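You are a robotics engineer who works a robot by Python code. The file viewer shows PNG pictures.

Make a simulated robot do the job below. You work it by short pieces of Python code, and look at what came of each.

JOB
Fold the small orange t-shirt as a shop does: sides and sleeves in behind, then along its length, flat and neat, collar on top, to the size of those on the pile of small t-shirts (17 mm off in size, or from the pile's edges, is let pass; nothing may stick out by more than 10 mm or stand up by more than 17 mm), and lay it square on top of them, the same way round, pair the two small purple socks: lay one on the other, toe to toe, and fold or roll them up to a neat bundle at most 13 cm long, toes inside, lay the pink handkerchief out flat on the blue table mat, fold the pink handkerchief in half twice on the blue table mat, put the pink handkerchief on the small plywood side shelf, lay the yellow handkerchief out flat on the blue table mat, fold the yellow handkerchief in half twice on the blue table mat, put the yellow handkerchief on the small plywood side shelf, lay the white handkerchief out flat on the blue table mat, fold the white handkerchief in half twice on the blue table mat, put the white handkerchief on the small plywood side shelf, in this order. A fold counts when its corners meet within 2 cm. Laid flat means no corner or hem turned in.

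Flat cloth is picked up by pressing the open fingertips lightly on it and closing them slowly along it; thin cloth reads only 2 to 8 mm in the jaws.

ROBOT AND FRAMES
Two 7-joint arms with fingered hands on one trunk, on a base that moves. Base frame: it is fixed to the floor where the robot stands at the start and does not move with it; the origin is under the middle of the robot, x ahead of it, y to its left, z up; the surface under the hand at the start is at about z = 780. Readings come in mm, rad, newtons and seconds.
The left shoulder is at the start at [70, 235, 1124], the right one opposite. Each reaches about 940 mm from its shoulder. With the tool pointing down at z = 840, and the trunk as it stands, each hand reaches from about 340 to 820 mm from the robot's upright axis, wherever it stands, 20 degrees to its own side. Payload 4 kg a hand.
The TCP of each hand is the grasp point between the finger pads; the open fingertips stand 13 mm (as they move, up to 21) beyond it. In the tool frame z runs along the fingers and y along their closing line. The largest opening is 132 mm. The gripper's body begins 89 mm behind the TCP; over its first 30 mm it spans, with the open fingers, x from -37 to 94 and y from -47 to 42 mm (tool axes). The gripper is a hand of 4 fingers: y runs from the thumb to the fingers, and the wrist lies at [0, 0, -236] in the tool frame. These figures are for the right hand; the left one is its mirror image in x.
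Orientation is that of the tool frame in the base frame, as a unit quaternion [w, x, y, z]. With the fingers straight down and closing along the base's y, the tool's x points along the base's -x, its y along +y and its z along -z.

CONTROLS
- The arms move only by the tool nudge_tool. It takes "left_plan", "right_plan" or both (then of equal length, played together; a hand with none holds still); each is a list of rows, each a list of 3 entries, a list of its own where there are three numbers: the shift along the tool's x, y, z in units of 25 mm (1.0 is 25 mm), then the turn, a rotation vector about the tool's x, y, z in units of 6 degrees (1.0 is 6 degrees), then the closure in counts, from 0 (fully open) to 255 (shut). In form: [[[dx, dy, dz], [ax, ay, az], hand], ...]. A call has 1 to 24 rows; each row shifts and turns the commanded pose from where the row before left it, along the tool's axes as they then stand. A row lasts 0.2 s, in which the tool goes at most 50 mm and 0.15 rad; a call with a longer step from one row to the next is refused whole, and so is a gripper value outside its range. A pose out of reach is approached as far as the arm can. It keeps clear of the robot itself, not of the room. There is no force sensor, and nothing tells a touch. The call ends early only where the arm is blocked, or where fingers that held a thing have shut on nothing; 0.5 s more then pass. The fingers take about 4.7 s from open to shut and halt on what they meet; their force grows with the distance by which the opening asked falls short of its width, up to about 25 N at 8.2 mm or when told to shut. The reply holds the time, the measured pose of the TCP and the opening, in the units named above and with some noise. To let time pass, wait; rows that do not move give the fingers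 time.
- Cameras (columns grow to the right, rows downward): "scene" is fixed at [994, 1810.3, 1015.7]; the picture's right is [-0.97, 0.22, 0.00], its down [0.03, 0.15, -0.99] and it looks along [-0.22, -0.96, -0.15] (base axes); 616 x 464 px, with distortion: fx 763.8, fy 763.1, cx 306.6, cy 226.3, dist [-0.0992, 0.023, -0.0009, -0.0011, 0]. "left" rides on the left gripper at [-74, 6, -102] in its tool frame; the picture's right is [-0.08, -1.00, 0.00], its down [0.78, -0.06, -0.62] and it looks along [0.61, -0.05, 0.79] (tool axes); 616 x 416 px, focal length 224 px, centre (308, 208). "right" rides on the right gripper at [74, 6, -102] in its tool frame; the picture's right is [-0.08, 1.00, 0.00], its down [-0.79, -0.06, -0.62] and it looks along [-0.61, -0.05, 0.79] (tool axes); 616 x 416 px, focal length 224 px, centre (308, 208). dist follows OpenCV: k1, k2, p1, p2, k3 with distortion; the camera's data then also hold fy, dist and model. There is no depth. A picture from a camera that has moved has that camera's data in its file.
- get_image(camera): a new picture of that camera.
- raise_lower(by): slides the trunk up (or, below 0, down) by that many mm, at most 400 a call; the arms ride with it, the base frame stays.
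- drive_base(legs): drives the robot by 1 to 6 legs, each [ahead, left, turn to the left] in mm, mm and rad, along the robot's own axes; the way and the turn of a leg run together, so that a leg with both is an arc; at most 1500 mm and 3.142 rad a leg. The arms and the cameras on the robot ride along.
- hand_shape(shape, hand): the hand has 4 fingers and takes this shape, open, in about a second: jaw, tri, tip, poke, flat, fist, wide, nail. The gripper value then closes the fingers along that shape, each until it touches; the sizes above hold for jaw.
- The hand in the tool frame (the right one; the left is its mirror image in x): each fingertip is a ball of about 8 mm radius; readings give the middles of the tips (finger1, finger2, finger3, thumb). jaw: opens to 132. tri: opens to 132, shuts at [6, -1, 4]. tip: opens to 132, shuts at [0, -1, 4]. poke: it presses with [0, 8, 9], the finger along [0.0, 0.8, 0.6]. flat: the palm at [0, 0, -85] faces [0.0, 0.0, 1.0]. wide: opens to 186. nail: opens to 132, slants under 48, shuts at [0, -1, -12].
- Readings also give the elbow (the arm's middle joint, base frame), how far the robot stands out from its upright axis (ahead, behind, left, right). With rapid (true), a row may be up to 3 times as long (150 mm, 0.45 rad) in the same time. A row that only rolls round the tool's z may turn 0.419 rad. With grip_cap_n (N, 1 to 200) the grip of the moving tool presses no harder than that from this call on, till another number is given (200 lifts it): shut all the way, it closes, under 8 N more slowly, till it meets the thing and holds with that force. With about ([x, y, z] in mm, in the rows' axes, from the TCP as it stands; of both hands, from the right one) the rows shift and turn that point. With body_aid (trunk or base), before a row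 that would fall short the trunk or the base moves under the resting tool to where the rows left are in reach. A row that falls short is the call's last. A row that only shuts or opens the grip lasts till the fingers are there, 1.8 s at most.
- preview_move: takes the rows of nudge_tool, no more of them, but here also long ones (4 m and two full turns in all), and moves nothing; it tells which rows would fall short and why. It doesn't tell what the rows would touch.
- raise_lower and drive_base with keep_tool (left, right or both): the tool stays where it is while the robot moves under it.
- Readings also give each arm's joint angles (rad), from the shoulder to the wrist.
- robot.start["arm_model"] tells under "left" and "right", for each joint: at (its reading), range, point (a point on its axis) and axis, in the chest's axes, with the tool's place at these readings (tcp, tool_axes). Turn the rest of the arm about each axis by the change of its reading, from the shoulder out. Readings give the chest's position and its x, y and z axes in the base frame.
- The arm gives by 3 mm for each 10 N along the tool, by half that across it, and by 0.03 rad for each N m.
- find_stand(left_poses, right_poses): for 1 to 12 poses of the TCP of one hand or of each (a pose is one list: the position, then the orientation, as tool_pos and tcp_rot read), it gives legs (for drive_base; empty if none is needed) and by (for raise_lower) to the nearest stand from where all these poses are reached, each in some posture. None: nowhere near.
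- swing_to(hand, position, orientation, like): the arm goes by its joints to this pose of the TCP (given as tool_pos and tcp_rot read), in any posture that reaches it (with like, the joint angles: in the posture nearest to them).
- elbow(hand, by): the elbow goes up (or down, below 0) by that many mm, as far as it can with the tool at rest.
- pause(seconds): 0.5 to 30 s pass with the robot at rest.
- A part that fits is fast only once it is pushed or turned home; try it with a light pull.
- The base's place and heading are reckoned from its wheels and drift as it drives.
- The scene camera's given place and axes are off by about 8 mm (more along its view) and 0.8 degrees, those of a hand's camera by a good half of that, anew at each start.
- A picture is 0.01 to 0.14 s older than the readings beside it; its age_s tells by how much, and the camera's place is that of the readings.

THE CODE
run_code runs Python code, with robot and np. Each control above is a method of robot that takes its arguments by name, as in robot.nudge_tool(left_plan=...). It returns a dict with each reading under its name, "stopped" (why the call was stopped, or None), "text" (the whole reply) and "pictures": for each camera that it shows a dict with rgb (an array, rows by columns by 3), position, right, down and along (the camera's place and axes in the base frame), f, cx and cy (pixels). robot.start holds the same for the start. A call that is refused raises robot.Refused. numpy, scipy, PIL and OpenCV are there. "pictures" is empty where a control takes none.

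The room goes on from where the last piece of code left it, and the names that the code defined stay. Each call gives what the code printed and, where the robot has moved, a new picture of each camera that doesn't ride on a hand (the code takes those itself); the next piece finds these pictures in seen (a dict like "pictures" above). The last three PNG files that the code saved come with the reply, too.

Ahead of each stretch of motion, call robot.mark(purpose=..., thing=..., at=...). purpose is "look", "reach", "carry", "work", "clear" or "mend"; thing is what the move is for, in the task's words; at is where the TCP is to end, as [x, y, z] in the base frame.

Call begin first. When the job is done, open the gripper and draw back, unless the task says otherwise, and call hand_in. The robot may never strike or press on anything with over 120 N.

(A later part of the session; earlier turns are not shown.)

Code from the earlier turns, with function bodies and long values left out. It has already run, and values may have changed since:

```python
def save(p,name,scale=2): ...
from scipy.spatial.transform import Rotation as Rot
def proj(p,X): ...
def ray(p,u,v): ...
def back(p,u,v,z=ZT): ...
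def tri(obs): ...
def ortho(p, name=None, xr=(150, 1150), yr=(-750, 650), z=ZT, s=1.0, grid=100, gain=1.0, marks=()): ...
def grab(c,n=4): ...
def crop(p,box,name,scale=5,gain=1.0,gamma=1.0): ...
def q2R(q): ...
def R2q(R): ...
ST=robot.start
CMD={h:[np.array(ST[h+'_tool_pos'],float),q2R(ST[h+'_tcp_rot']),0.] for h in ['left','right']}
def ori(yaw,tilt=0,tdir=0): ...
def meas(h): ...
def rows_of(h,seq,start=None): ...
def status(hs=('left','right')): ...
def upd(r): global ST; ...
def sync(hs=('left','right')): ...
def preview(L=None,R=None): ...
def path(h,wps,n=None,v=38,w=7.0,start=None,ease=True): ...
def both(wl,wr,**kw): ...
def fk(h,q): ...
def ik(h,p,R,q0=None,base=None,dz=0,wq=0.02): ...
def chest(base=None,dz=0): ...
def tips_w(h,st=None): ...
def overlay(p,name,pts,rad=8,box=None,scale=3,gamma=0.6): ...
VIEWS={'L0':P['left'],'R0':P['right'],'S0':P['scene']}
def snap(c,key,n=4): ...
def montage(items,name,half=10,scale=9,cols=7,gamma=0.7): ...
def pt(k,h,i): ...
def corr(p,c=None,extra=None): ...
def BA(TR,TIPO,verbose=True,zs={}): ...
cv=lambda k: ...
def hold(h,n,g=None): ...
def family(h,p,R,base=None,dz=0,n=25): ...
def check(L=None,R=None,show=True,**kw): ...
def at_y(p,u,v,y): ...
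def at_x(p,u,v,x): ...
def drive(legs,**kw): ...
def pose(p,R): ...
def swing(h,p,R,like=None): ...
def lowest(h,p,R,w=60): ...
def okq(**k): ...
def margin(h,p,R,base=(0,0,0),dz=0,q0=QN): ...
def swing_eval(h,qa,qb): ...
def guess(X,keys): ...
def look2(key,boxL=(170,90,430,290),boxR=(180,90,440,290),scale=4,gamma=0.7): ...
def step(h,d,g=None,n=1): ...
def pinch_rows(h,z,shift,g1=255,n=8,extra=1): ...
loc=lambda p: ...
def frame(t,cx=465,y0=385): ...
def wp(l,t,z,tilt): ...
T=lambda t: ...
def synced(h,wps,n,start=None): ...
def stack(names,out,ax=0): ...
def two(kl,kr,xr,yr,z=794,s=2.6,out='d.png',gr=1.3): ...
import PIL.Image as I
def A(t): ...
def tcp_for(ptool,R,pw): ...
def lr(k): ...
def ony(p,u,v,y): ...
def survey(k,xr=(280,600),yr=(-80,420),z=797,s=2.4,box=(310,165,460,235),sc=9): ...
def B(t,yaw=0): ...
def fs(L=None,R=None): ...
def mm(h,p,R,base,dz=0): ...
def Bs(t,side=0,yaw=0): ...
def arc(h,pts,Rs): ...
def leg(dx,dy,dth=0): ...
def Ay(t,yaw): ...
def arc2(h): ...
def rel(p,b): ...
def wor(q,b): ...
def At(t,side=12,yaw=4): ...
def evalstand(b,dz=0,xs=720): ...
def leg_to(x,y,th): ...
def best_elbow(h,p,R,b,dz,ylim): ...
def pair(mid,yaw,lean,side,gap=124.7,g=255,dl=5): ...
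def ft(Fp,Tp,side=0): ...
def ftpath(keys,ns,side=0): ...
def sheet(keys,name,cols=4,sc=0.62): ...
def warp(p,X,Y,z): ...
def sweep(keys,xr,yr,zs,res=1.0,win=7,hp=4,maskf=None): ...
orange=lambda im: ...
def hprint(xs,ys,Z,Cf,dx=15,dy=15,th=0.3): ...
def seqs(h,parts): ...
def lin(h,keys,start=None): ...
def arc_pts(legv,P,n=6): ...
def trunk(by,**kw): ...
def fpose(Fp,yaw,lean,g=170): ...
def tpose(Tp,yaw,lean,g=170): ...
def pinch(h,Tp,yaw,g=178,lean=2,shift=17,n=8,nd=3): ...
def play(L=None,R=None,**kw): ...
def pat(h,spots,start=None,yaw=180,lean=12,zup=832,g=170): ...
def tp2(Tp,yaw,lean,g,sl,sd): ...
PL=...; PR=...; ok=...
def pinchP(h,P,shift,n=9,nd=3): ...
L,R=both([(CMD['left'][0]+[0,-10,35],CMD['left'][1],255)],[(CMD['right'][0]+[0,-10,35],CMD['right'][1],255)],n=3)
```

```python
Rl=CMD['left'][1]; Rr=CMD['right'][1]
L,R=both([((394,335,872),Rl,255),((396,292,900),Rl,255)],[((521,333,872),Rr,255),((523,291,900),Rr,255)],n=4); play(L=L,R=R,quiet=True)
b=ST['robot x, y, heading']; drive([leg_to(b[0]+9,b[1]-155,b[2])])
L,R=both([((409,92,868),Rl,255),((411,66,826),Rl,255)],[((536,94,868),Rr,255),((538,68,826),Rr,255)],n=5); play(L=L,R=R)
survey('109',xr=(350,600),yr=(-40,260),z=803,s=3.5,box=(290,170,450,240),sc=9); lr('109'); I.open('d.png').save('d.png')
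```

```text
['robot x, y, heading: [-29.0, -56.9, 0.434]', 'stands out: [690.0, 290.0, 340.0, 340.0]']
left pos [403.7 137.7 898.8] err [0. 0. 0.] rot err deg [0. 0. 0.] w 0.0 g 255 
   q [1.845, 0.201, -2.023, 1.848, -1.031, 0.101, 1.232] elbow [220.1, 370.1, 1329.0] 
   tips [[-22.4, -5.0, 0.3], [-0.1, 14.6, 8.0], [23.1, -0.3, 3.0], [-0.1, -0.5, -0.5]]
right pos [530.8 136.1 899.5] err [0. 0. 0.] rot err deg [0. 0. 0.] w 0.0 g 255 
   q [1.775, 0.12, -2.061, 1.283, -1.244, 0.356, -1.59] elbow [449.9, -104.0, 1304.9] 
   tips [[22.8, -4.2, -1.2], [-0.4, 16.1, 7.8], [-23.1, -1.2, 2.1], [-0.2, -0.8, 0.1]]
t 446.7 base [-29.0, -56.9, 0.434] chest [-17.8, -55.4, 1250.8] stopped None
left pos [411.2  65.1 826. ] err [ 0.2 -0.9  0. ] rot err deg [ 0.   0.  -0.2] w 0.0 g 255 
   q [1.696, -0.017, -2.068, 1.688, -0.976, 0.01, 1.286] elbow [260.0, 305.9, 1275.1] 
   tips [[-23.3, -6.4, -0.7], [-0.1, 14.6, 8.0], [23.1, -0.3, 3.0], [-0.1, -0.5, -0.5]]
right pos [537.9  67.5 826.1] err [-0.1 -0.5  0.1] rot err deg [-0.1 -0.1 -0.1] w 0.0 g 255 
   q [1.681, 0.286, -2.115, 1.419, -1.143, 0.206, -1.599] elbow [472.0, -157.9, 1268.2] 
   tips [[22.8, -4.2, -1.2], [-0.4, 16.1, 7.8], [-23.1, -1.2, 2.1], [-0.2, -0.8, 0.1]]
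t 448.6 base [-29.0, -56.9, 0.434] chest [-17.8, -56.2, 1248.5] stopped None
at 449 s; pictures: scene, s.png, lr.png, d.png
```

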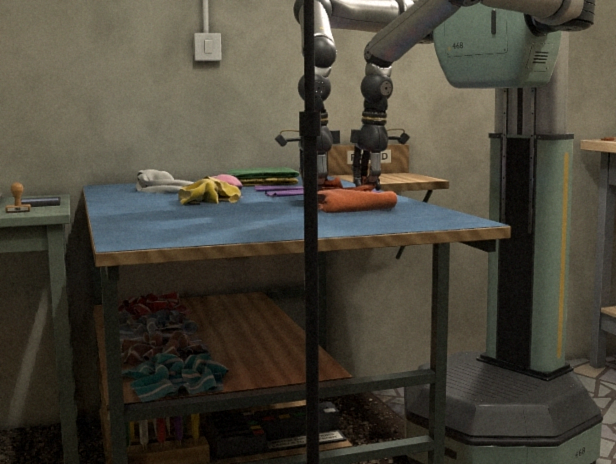

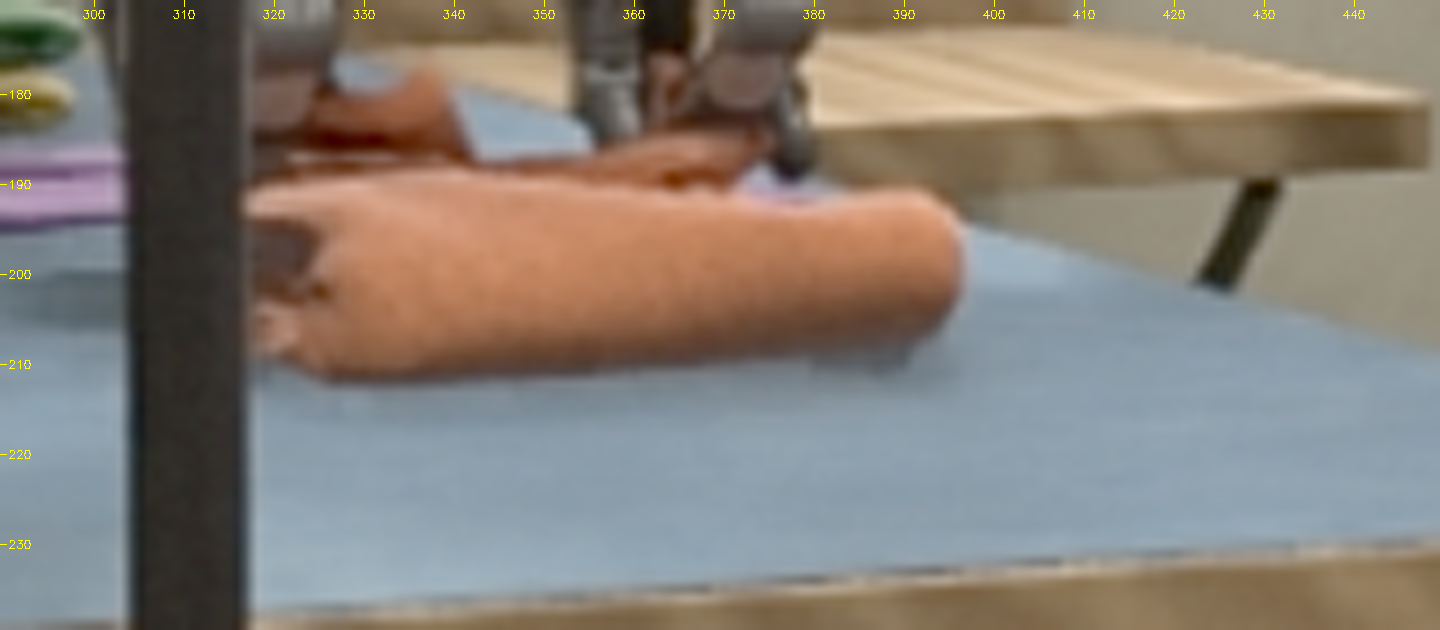

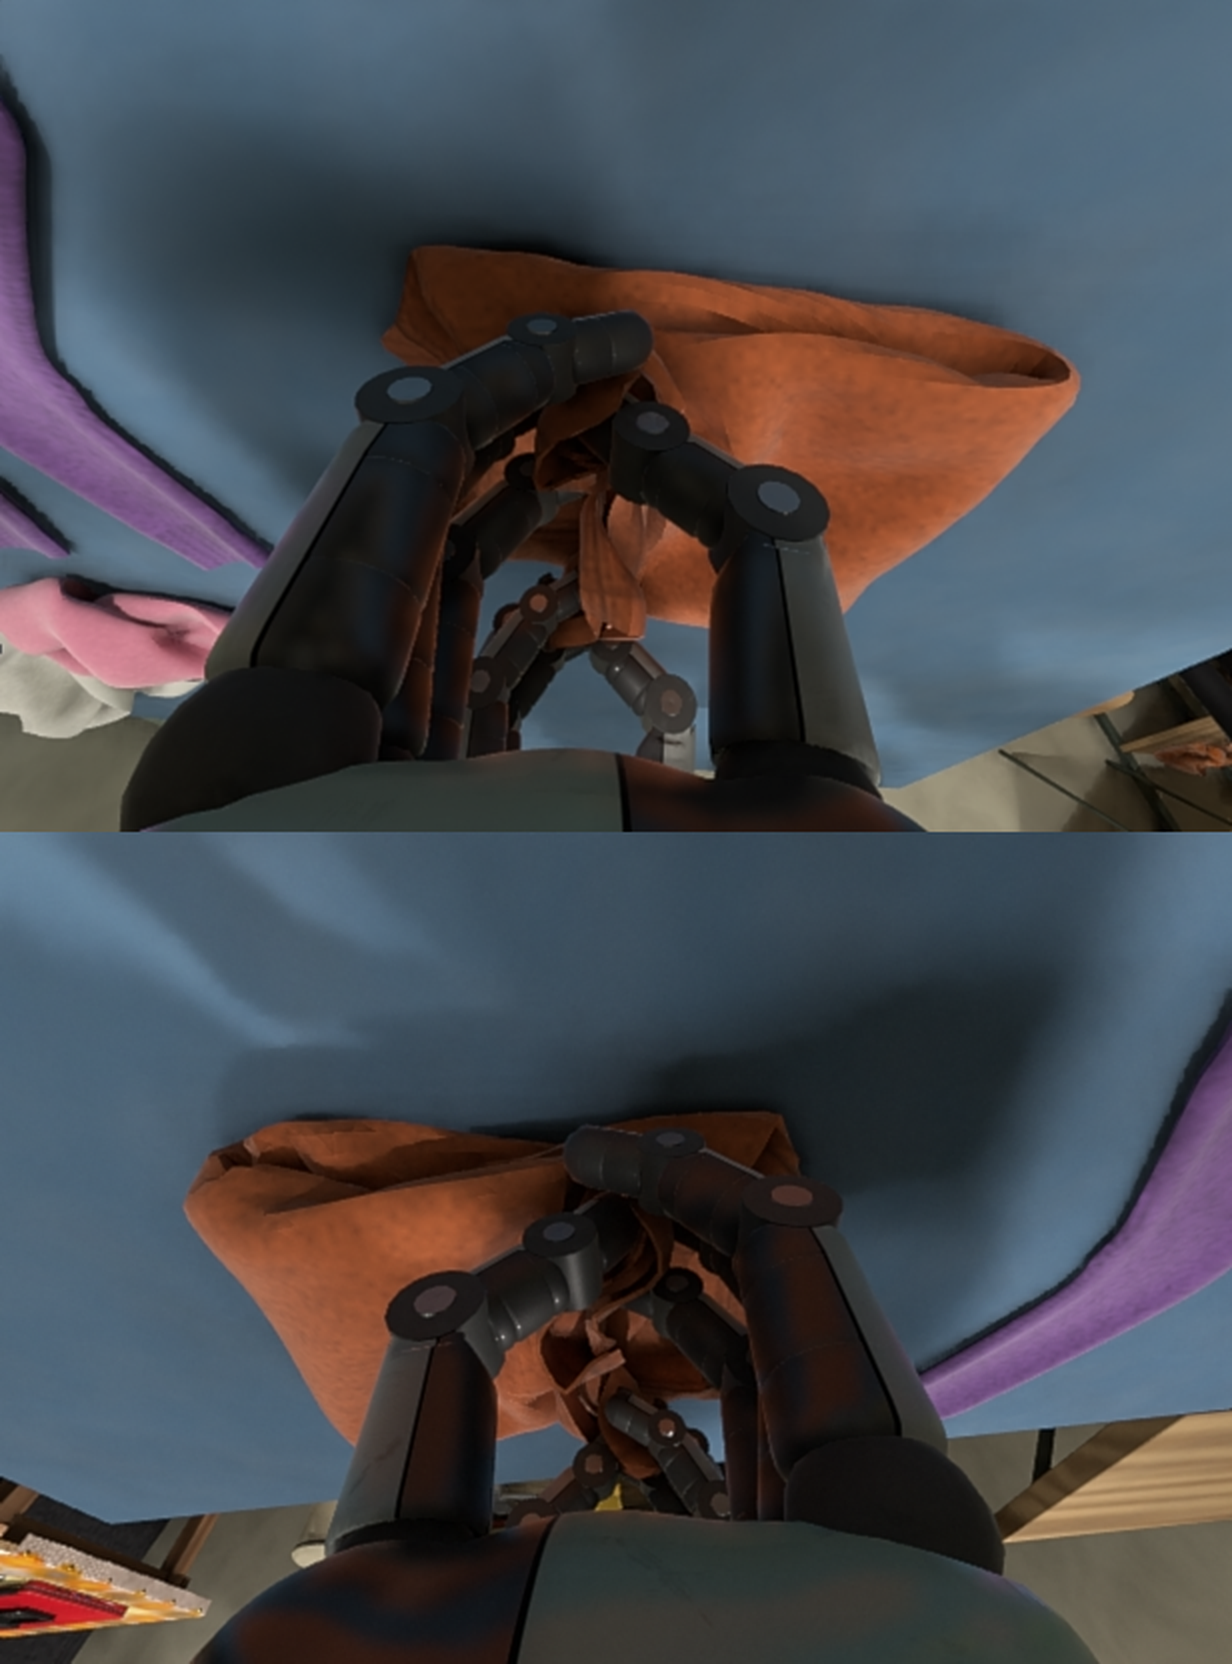

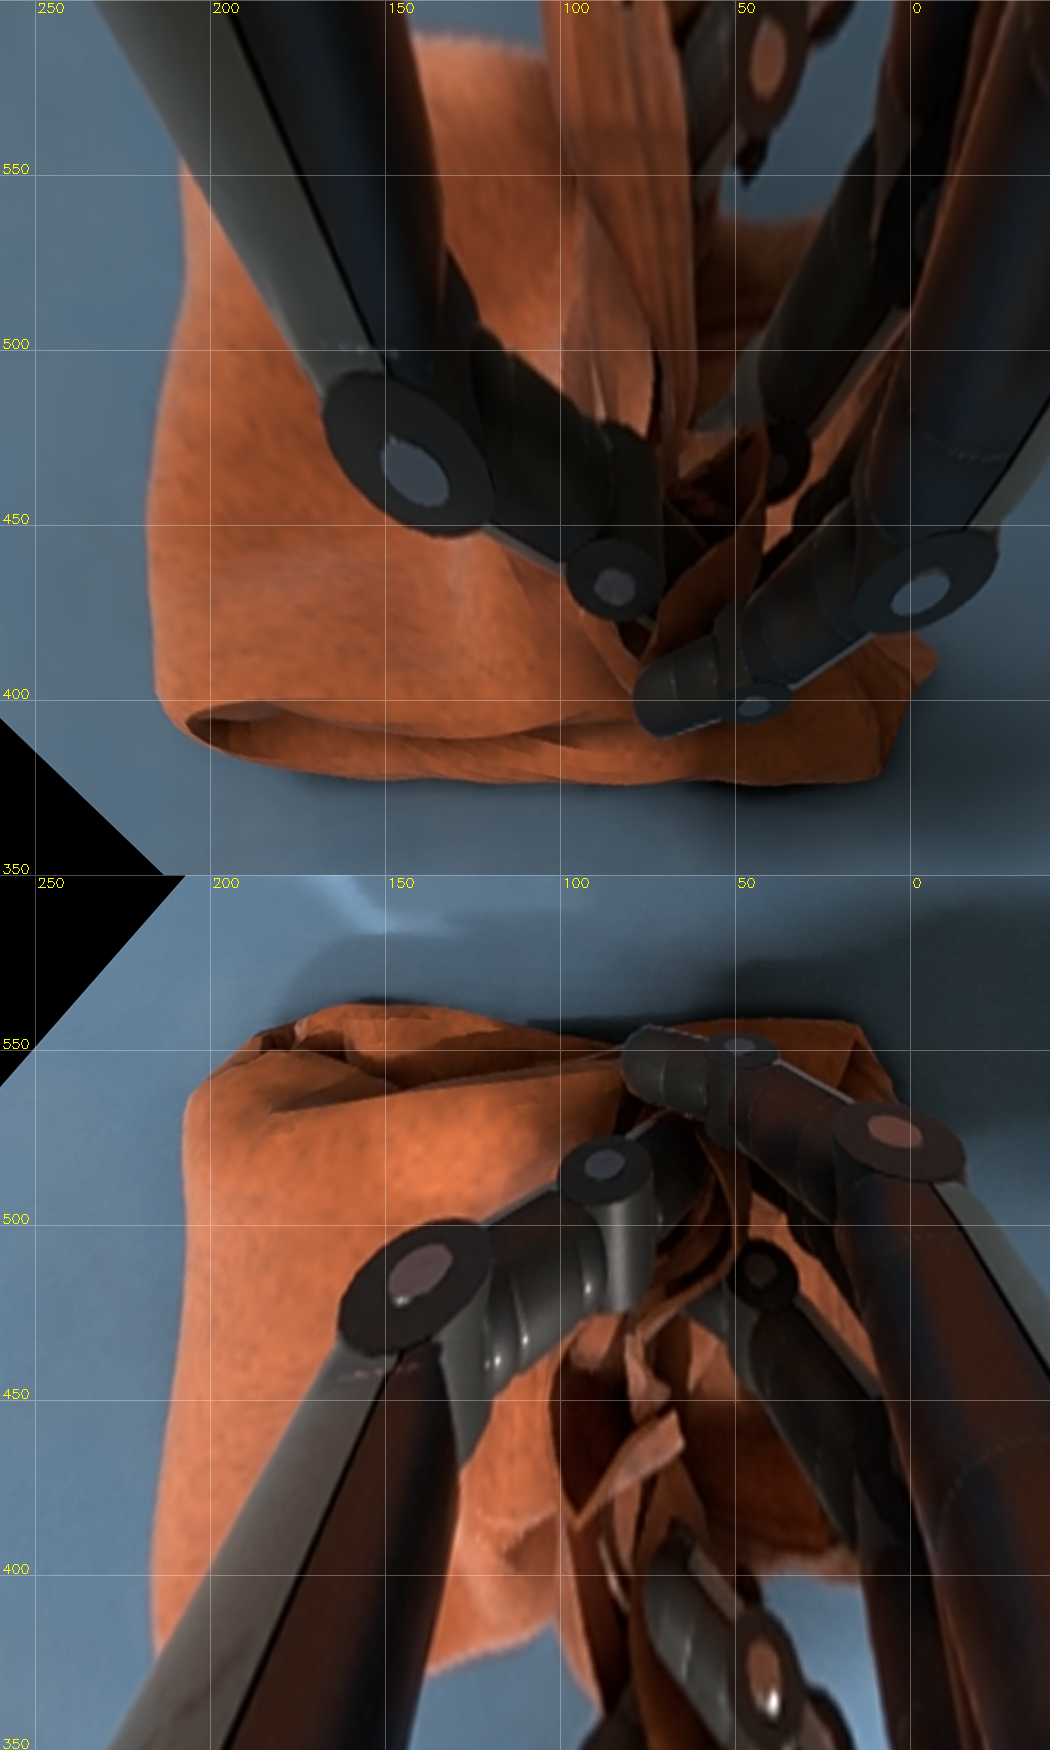

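```python
L=lin('left',[((410,55,818),Rl,255,2),((410,55,818),Rl,195,1),tp2((409,72,811),272,4,195,4,0)+(1,),tp2((410,24,807),272,8,190,4,0)+(4,),tp2((410,22,835),272,8,170,4,0)+(2,),tp2((410,55,880),272,-2,165,4,0)+(3,)])
R=lin('right',[((537,57,818),Rr,255,2),((537,57,818),Rr,195,1),tp2((536,74,811),272,4,195,2.4,180)+(1,),tp2((537,26,807),272,8,190,2.4,180)+(4,),tp2((537,24,835),272,8,170,2.4,180)+(2,),tp2((537,57,880),272,-2,165,2.4,180)+(3,)])
play(L=L,R=R)
survey('110',xr=(350,600),yr=(-50,250),z=805,s=3.5,box=(290,170,450,240),sc=9); lr('110'); I.open('d.png').save('d.png')
```

```text
left pos [410.6  21.  882.7] err [-0.4 -0.9 -0. ] rot err deg [-0.1 -0.3 -0.1] w 45.5 g 165.0 
   q [1.782, -0.168, -1.957, 1.655, -1.148, 0.086, 1.414] elbow [270.0, 251.9, 1309.1] 
   tips [[-24.1, 30.8, 5.5], [-0.1, 31.3, 4.9], [23.4, 30.7, 4.7], [0.1, -31.6, 4.2]]
right pos [538.6  24.1 883.7] err [0.3 0.2 1.1] rot err deg [-0.2 -0.  -0.2] w 45.8 g 165.0 
   q [1.789, 0.522, -2.065, 1.669, -1.143, 0.185, -1.6] elbow [476.9, -240.1, 1304.2] 
   tips [[22.2, 31.2, 5.2], [0.7, 30.9, 5.9], [-22.9, 31.3, 5.1], [-0.2, -33.3, 4.0]]
t 452.3 base [-29.0, -56.9, 0.434] chest [-18.0, -57.1, 1251.8] stopped None
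at 452 s; pictures: scene, s.png, lr.png, d.png
```

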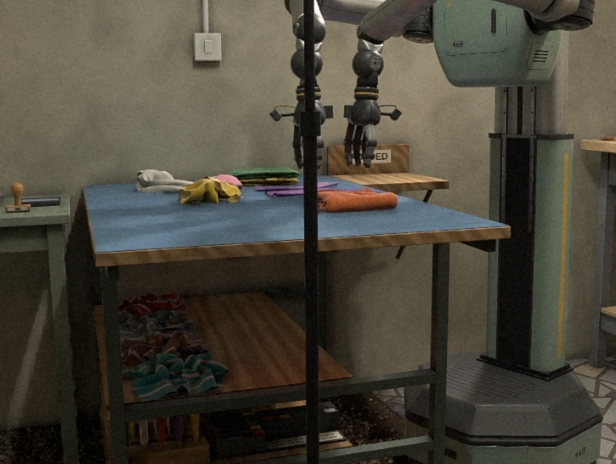

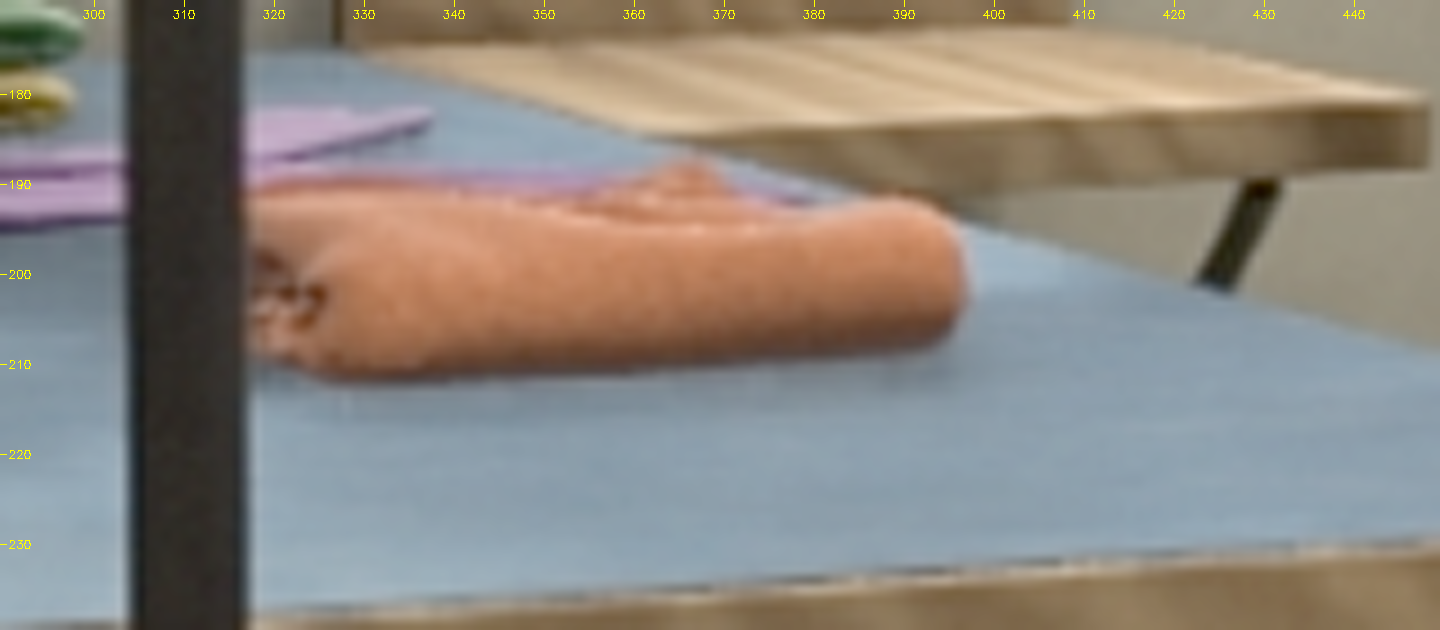

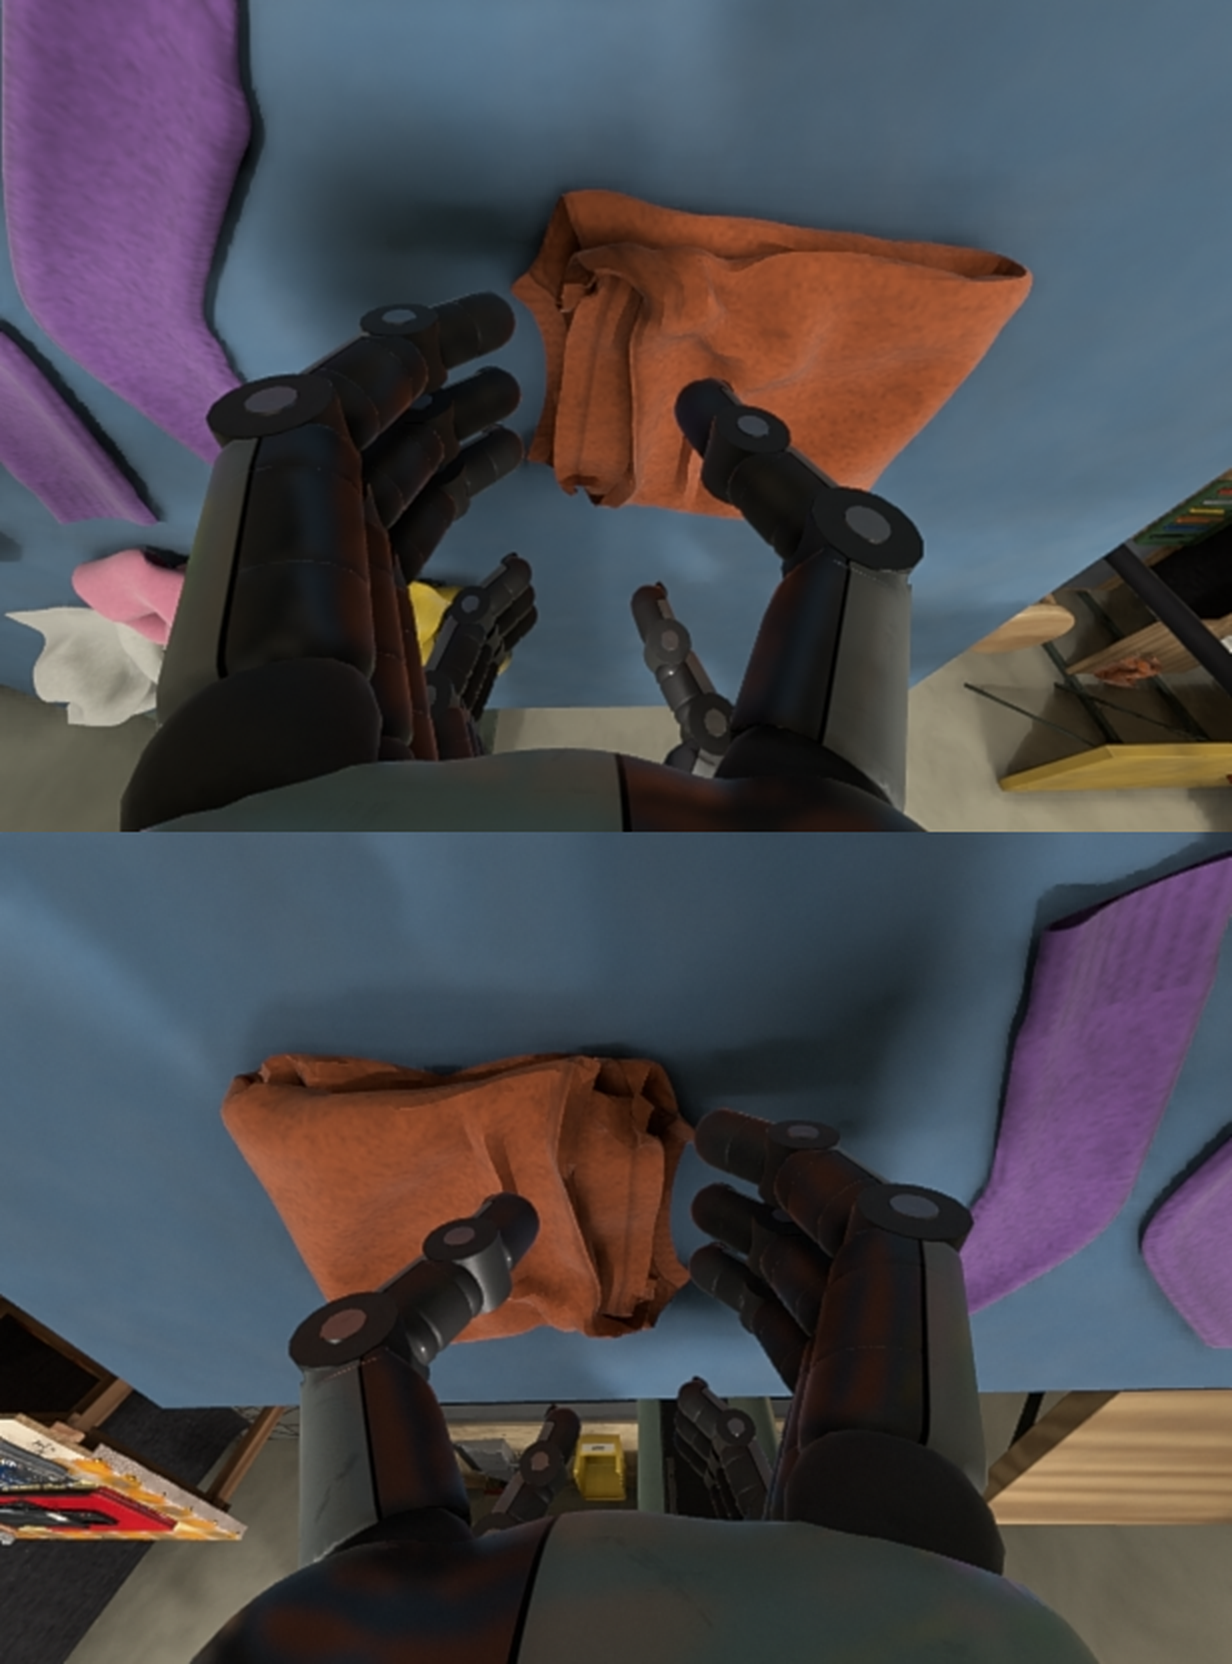

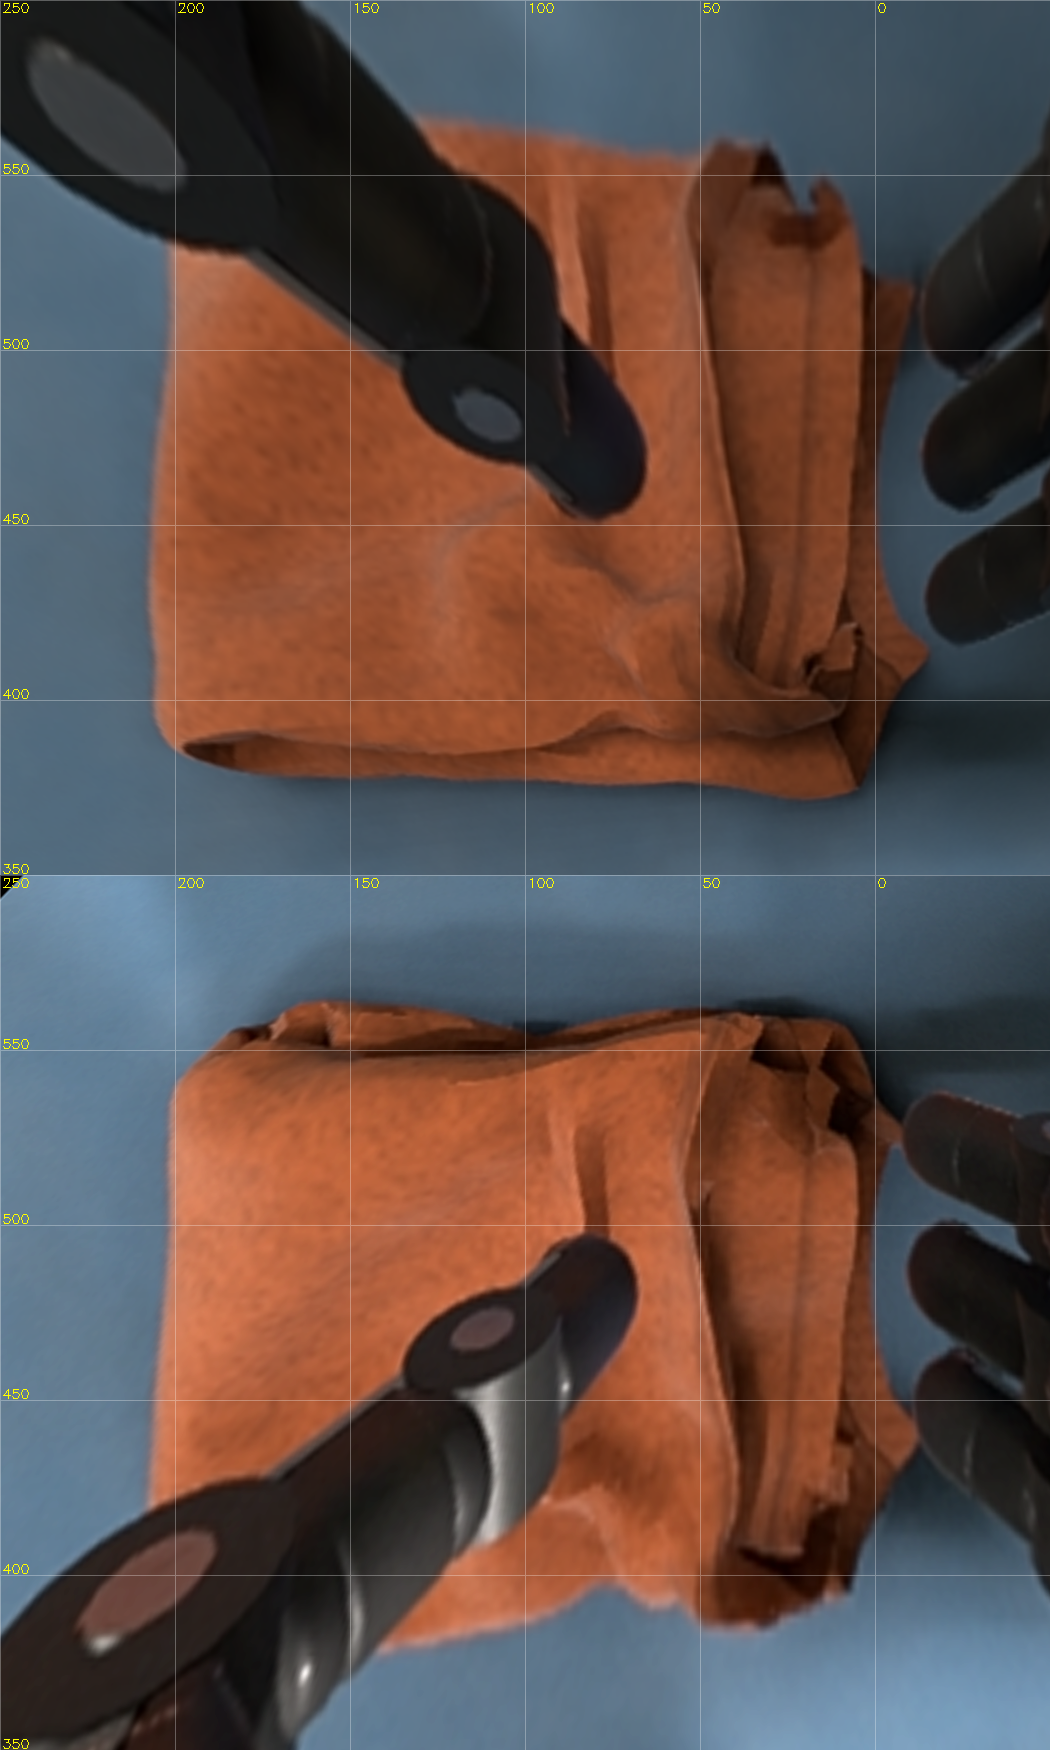

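```python
def fp2(Fp,yaw,lean,g,sl,sd):
    P=fpose(Fp,yaw,lean,g); d=np.array([np.cos(np.radians(sd)),np.sin(np.radians(sd)),0]); Q=Rot.from_rotvec(np.cross([0,0,-1.],d)*np.radians(sl))
    return (np.array(Fp,float)+Q.apply(P[0]-Fp),Q*P[1],g)
robot.mark(purpose='reach',thing='small orange t-shirt',at=[404,35,803])
L=pinchP('left',fp2((403,-19,791.5),271,9,150,3,0),-18,n=10,nd=5); R=pinchP('right',fp2((531,-17,791.5),271,9,150,2,180),-18,n=10,nd=5); play(L=L,R=R)
robot.mark(purpose='carry',thing='small orange t-shirt',at=[645,-412,852])
L,R=both([(CMD['left'][0]+[0,5,55],CMD['left'][1],255)],[(CMD['right'][0]+[0,5,55],CMD['right'][1],255)],n=4); play(L=L,R=R)
snap('left','L111');snap('right','R111');lr('111'); snap('scene','S111',n=10); crop(VIEWS['S111'],(280,150,420,230),'s.png',9,gamma=0.6)
```

```text
left pos [401.8  32.8 802.1] err [ 0.4 -0.4  0.2] rot err deg [-0.  -0.2  0.1] w 5.6 g 255.0 
   q [1.625, -0.284, -2.077, 1.501, -1.19, -0.007, 1.375] elbow [280.0, 216.1, 1250.1] 
   tips [[-23.5, -0.5, -0.4], [0.0, 14.9, 6.3], [22.2, 2.0, 0.4], [0.6, 0.5, -2.1]]
right pos [530.4  35.2 803.1] err [-0.2 -0.1  1.1] rot err deg [-0.2  0.  -0.3] w 5.6 g 255.0 
   q [1.634, 0.565, -2.1, 1.656, -0.922, 0.045, -1.63] elbow [481.0, -254.0, 1251.1] 
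   tips [[23.0, 2.5, 1.5], [0.1, 16.0, 5.5], [-22.4, 6.4, 2.3], [-0.2, -3.2, -1.0]]
t 455.9 base [-29.0, -56.9, 0.434] chest [-18.1, -57.4, 1249.6] stopped None
left pos [401.7  37.7 856.9] err [ 0.3 -0.5 -0. ] rot err deg [-0.  -0.1  0.1] w 0.0 g 255 
   q [1.721, -0.234, -1.979, 1.59, -1.265, 0.047, 1.398] elbow [277.0, 230.9, 1285.0] 
   tips [[-23.1, -3.9, 0.2], [-0.2, 15.3, 6.9], [22.9, -0.3, 1.8], [-1.2, -0.6, -1.0]]
right pos [530.7  40.6 857.4] err [0.1 0.3 0.4] rot err deg [-0.1 -0.1 -0.3] w 1.0 g 255 
   q [1.726, 0.588, -2.053, 1.721, -1.007, 0.098, -1.585] elbow [478.7, -262.1, 1281.0] 
   tips [[22.6, -1.5, -0.7], [0.4, 15.9, 7.0], [-23.3, 5.1, 4.9], [0.1, -2.6, -0.7]]
t 457.4 base [-29.0, -56.9, 0.434] chest [-17.8, -56.9, 1249.6] stopped None
at 457 s; pictures: scene, lr.png, s.png
```

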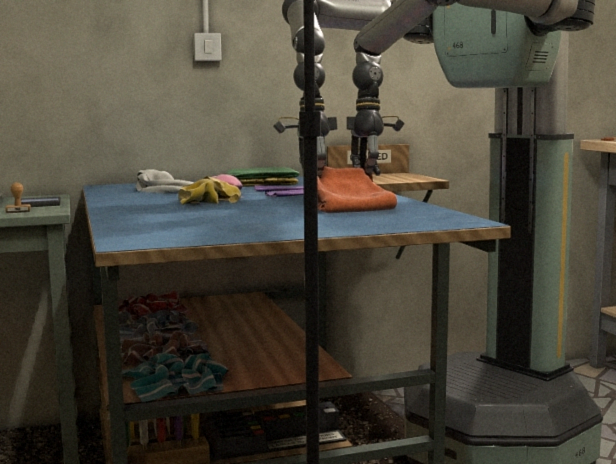

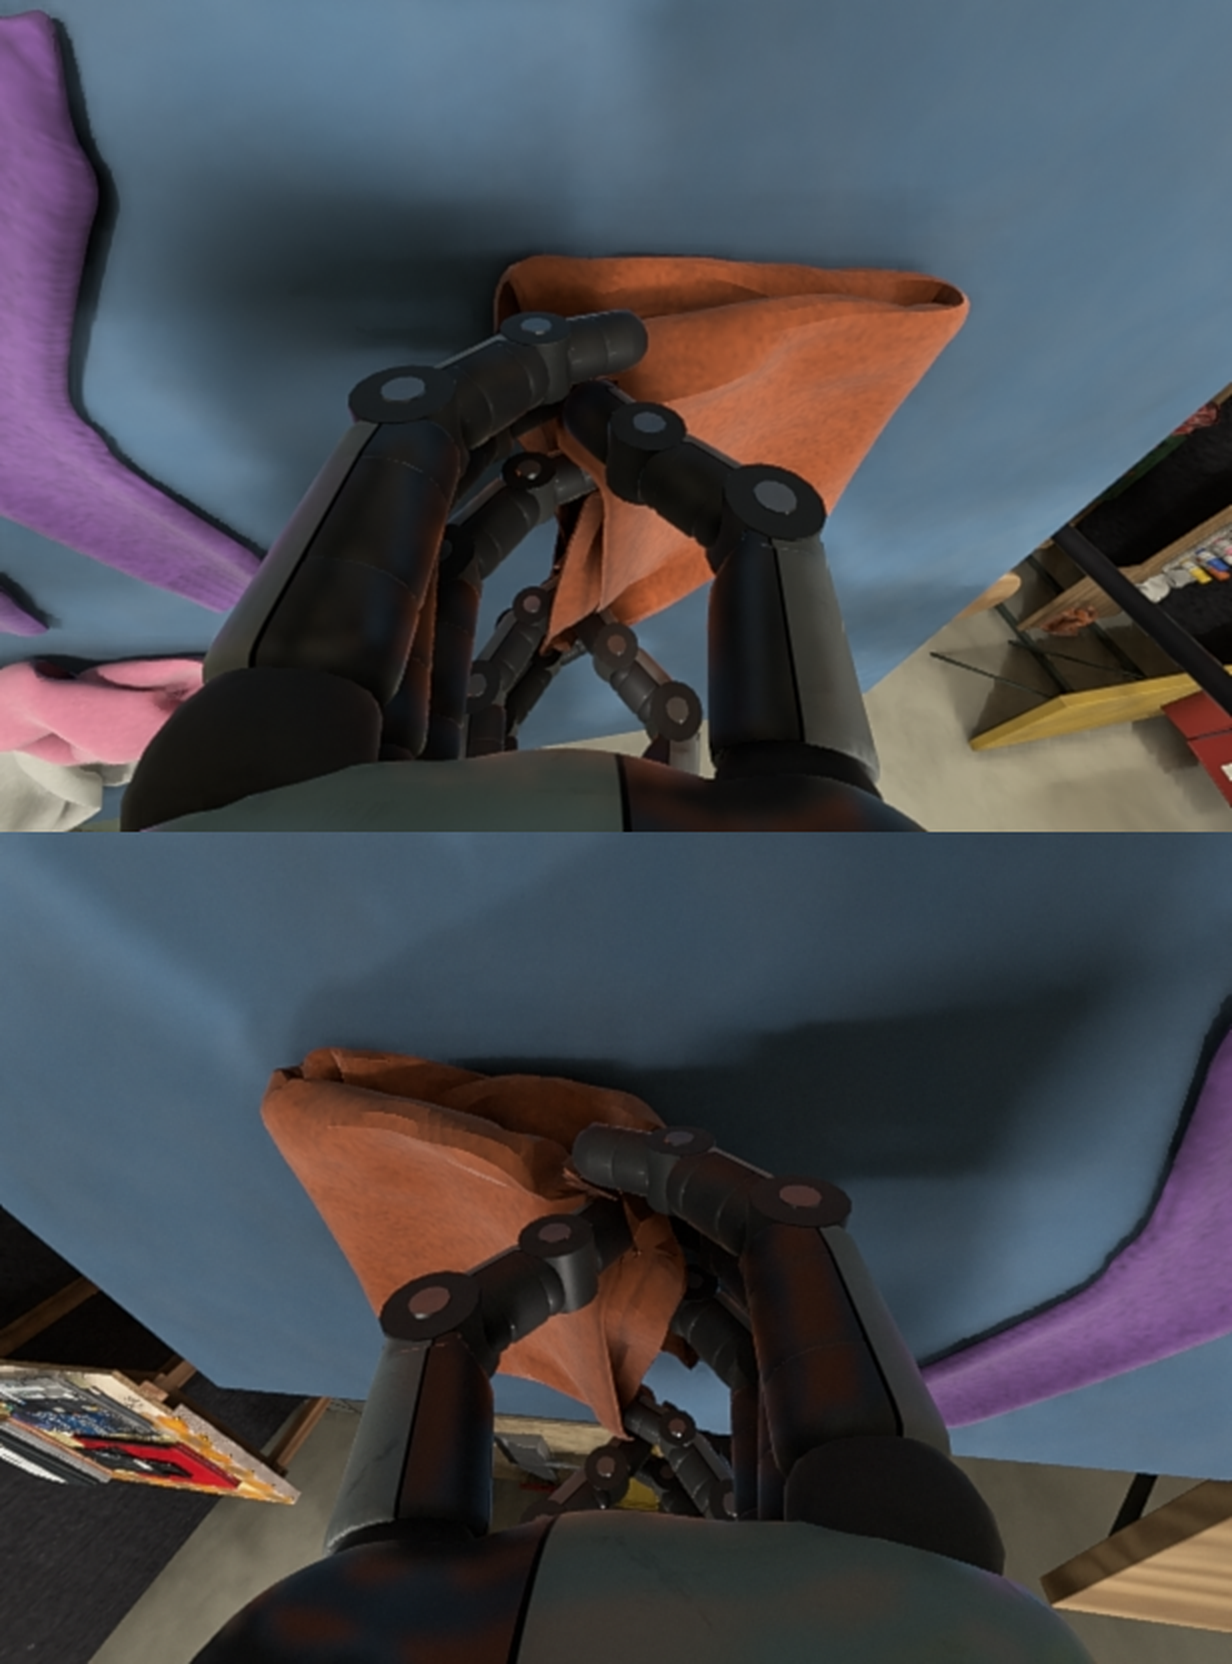

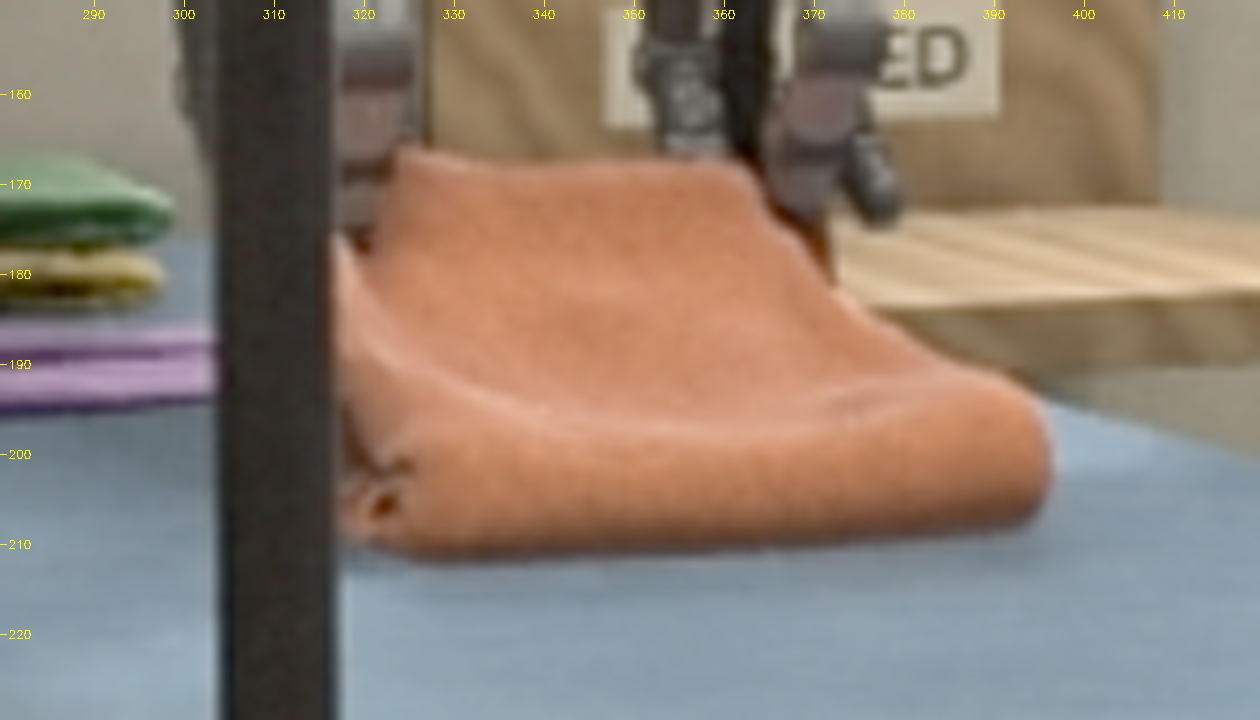

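```python
snap('left','L111',n=10);snap('right','R111',n=10)
crop(VIEWS['L111'],(220,110,400,340),'l.png',6,gamma=0.55); crop(VIEWS['R111'],(200,100,380,330),'r.png',6,gamma=0.5)
```

```text
at 457 s; pictures: l.png, r.png
```

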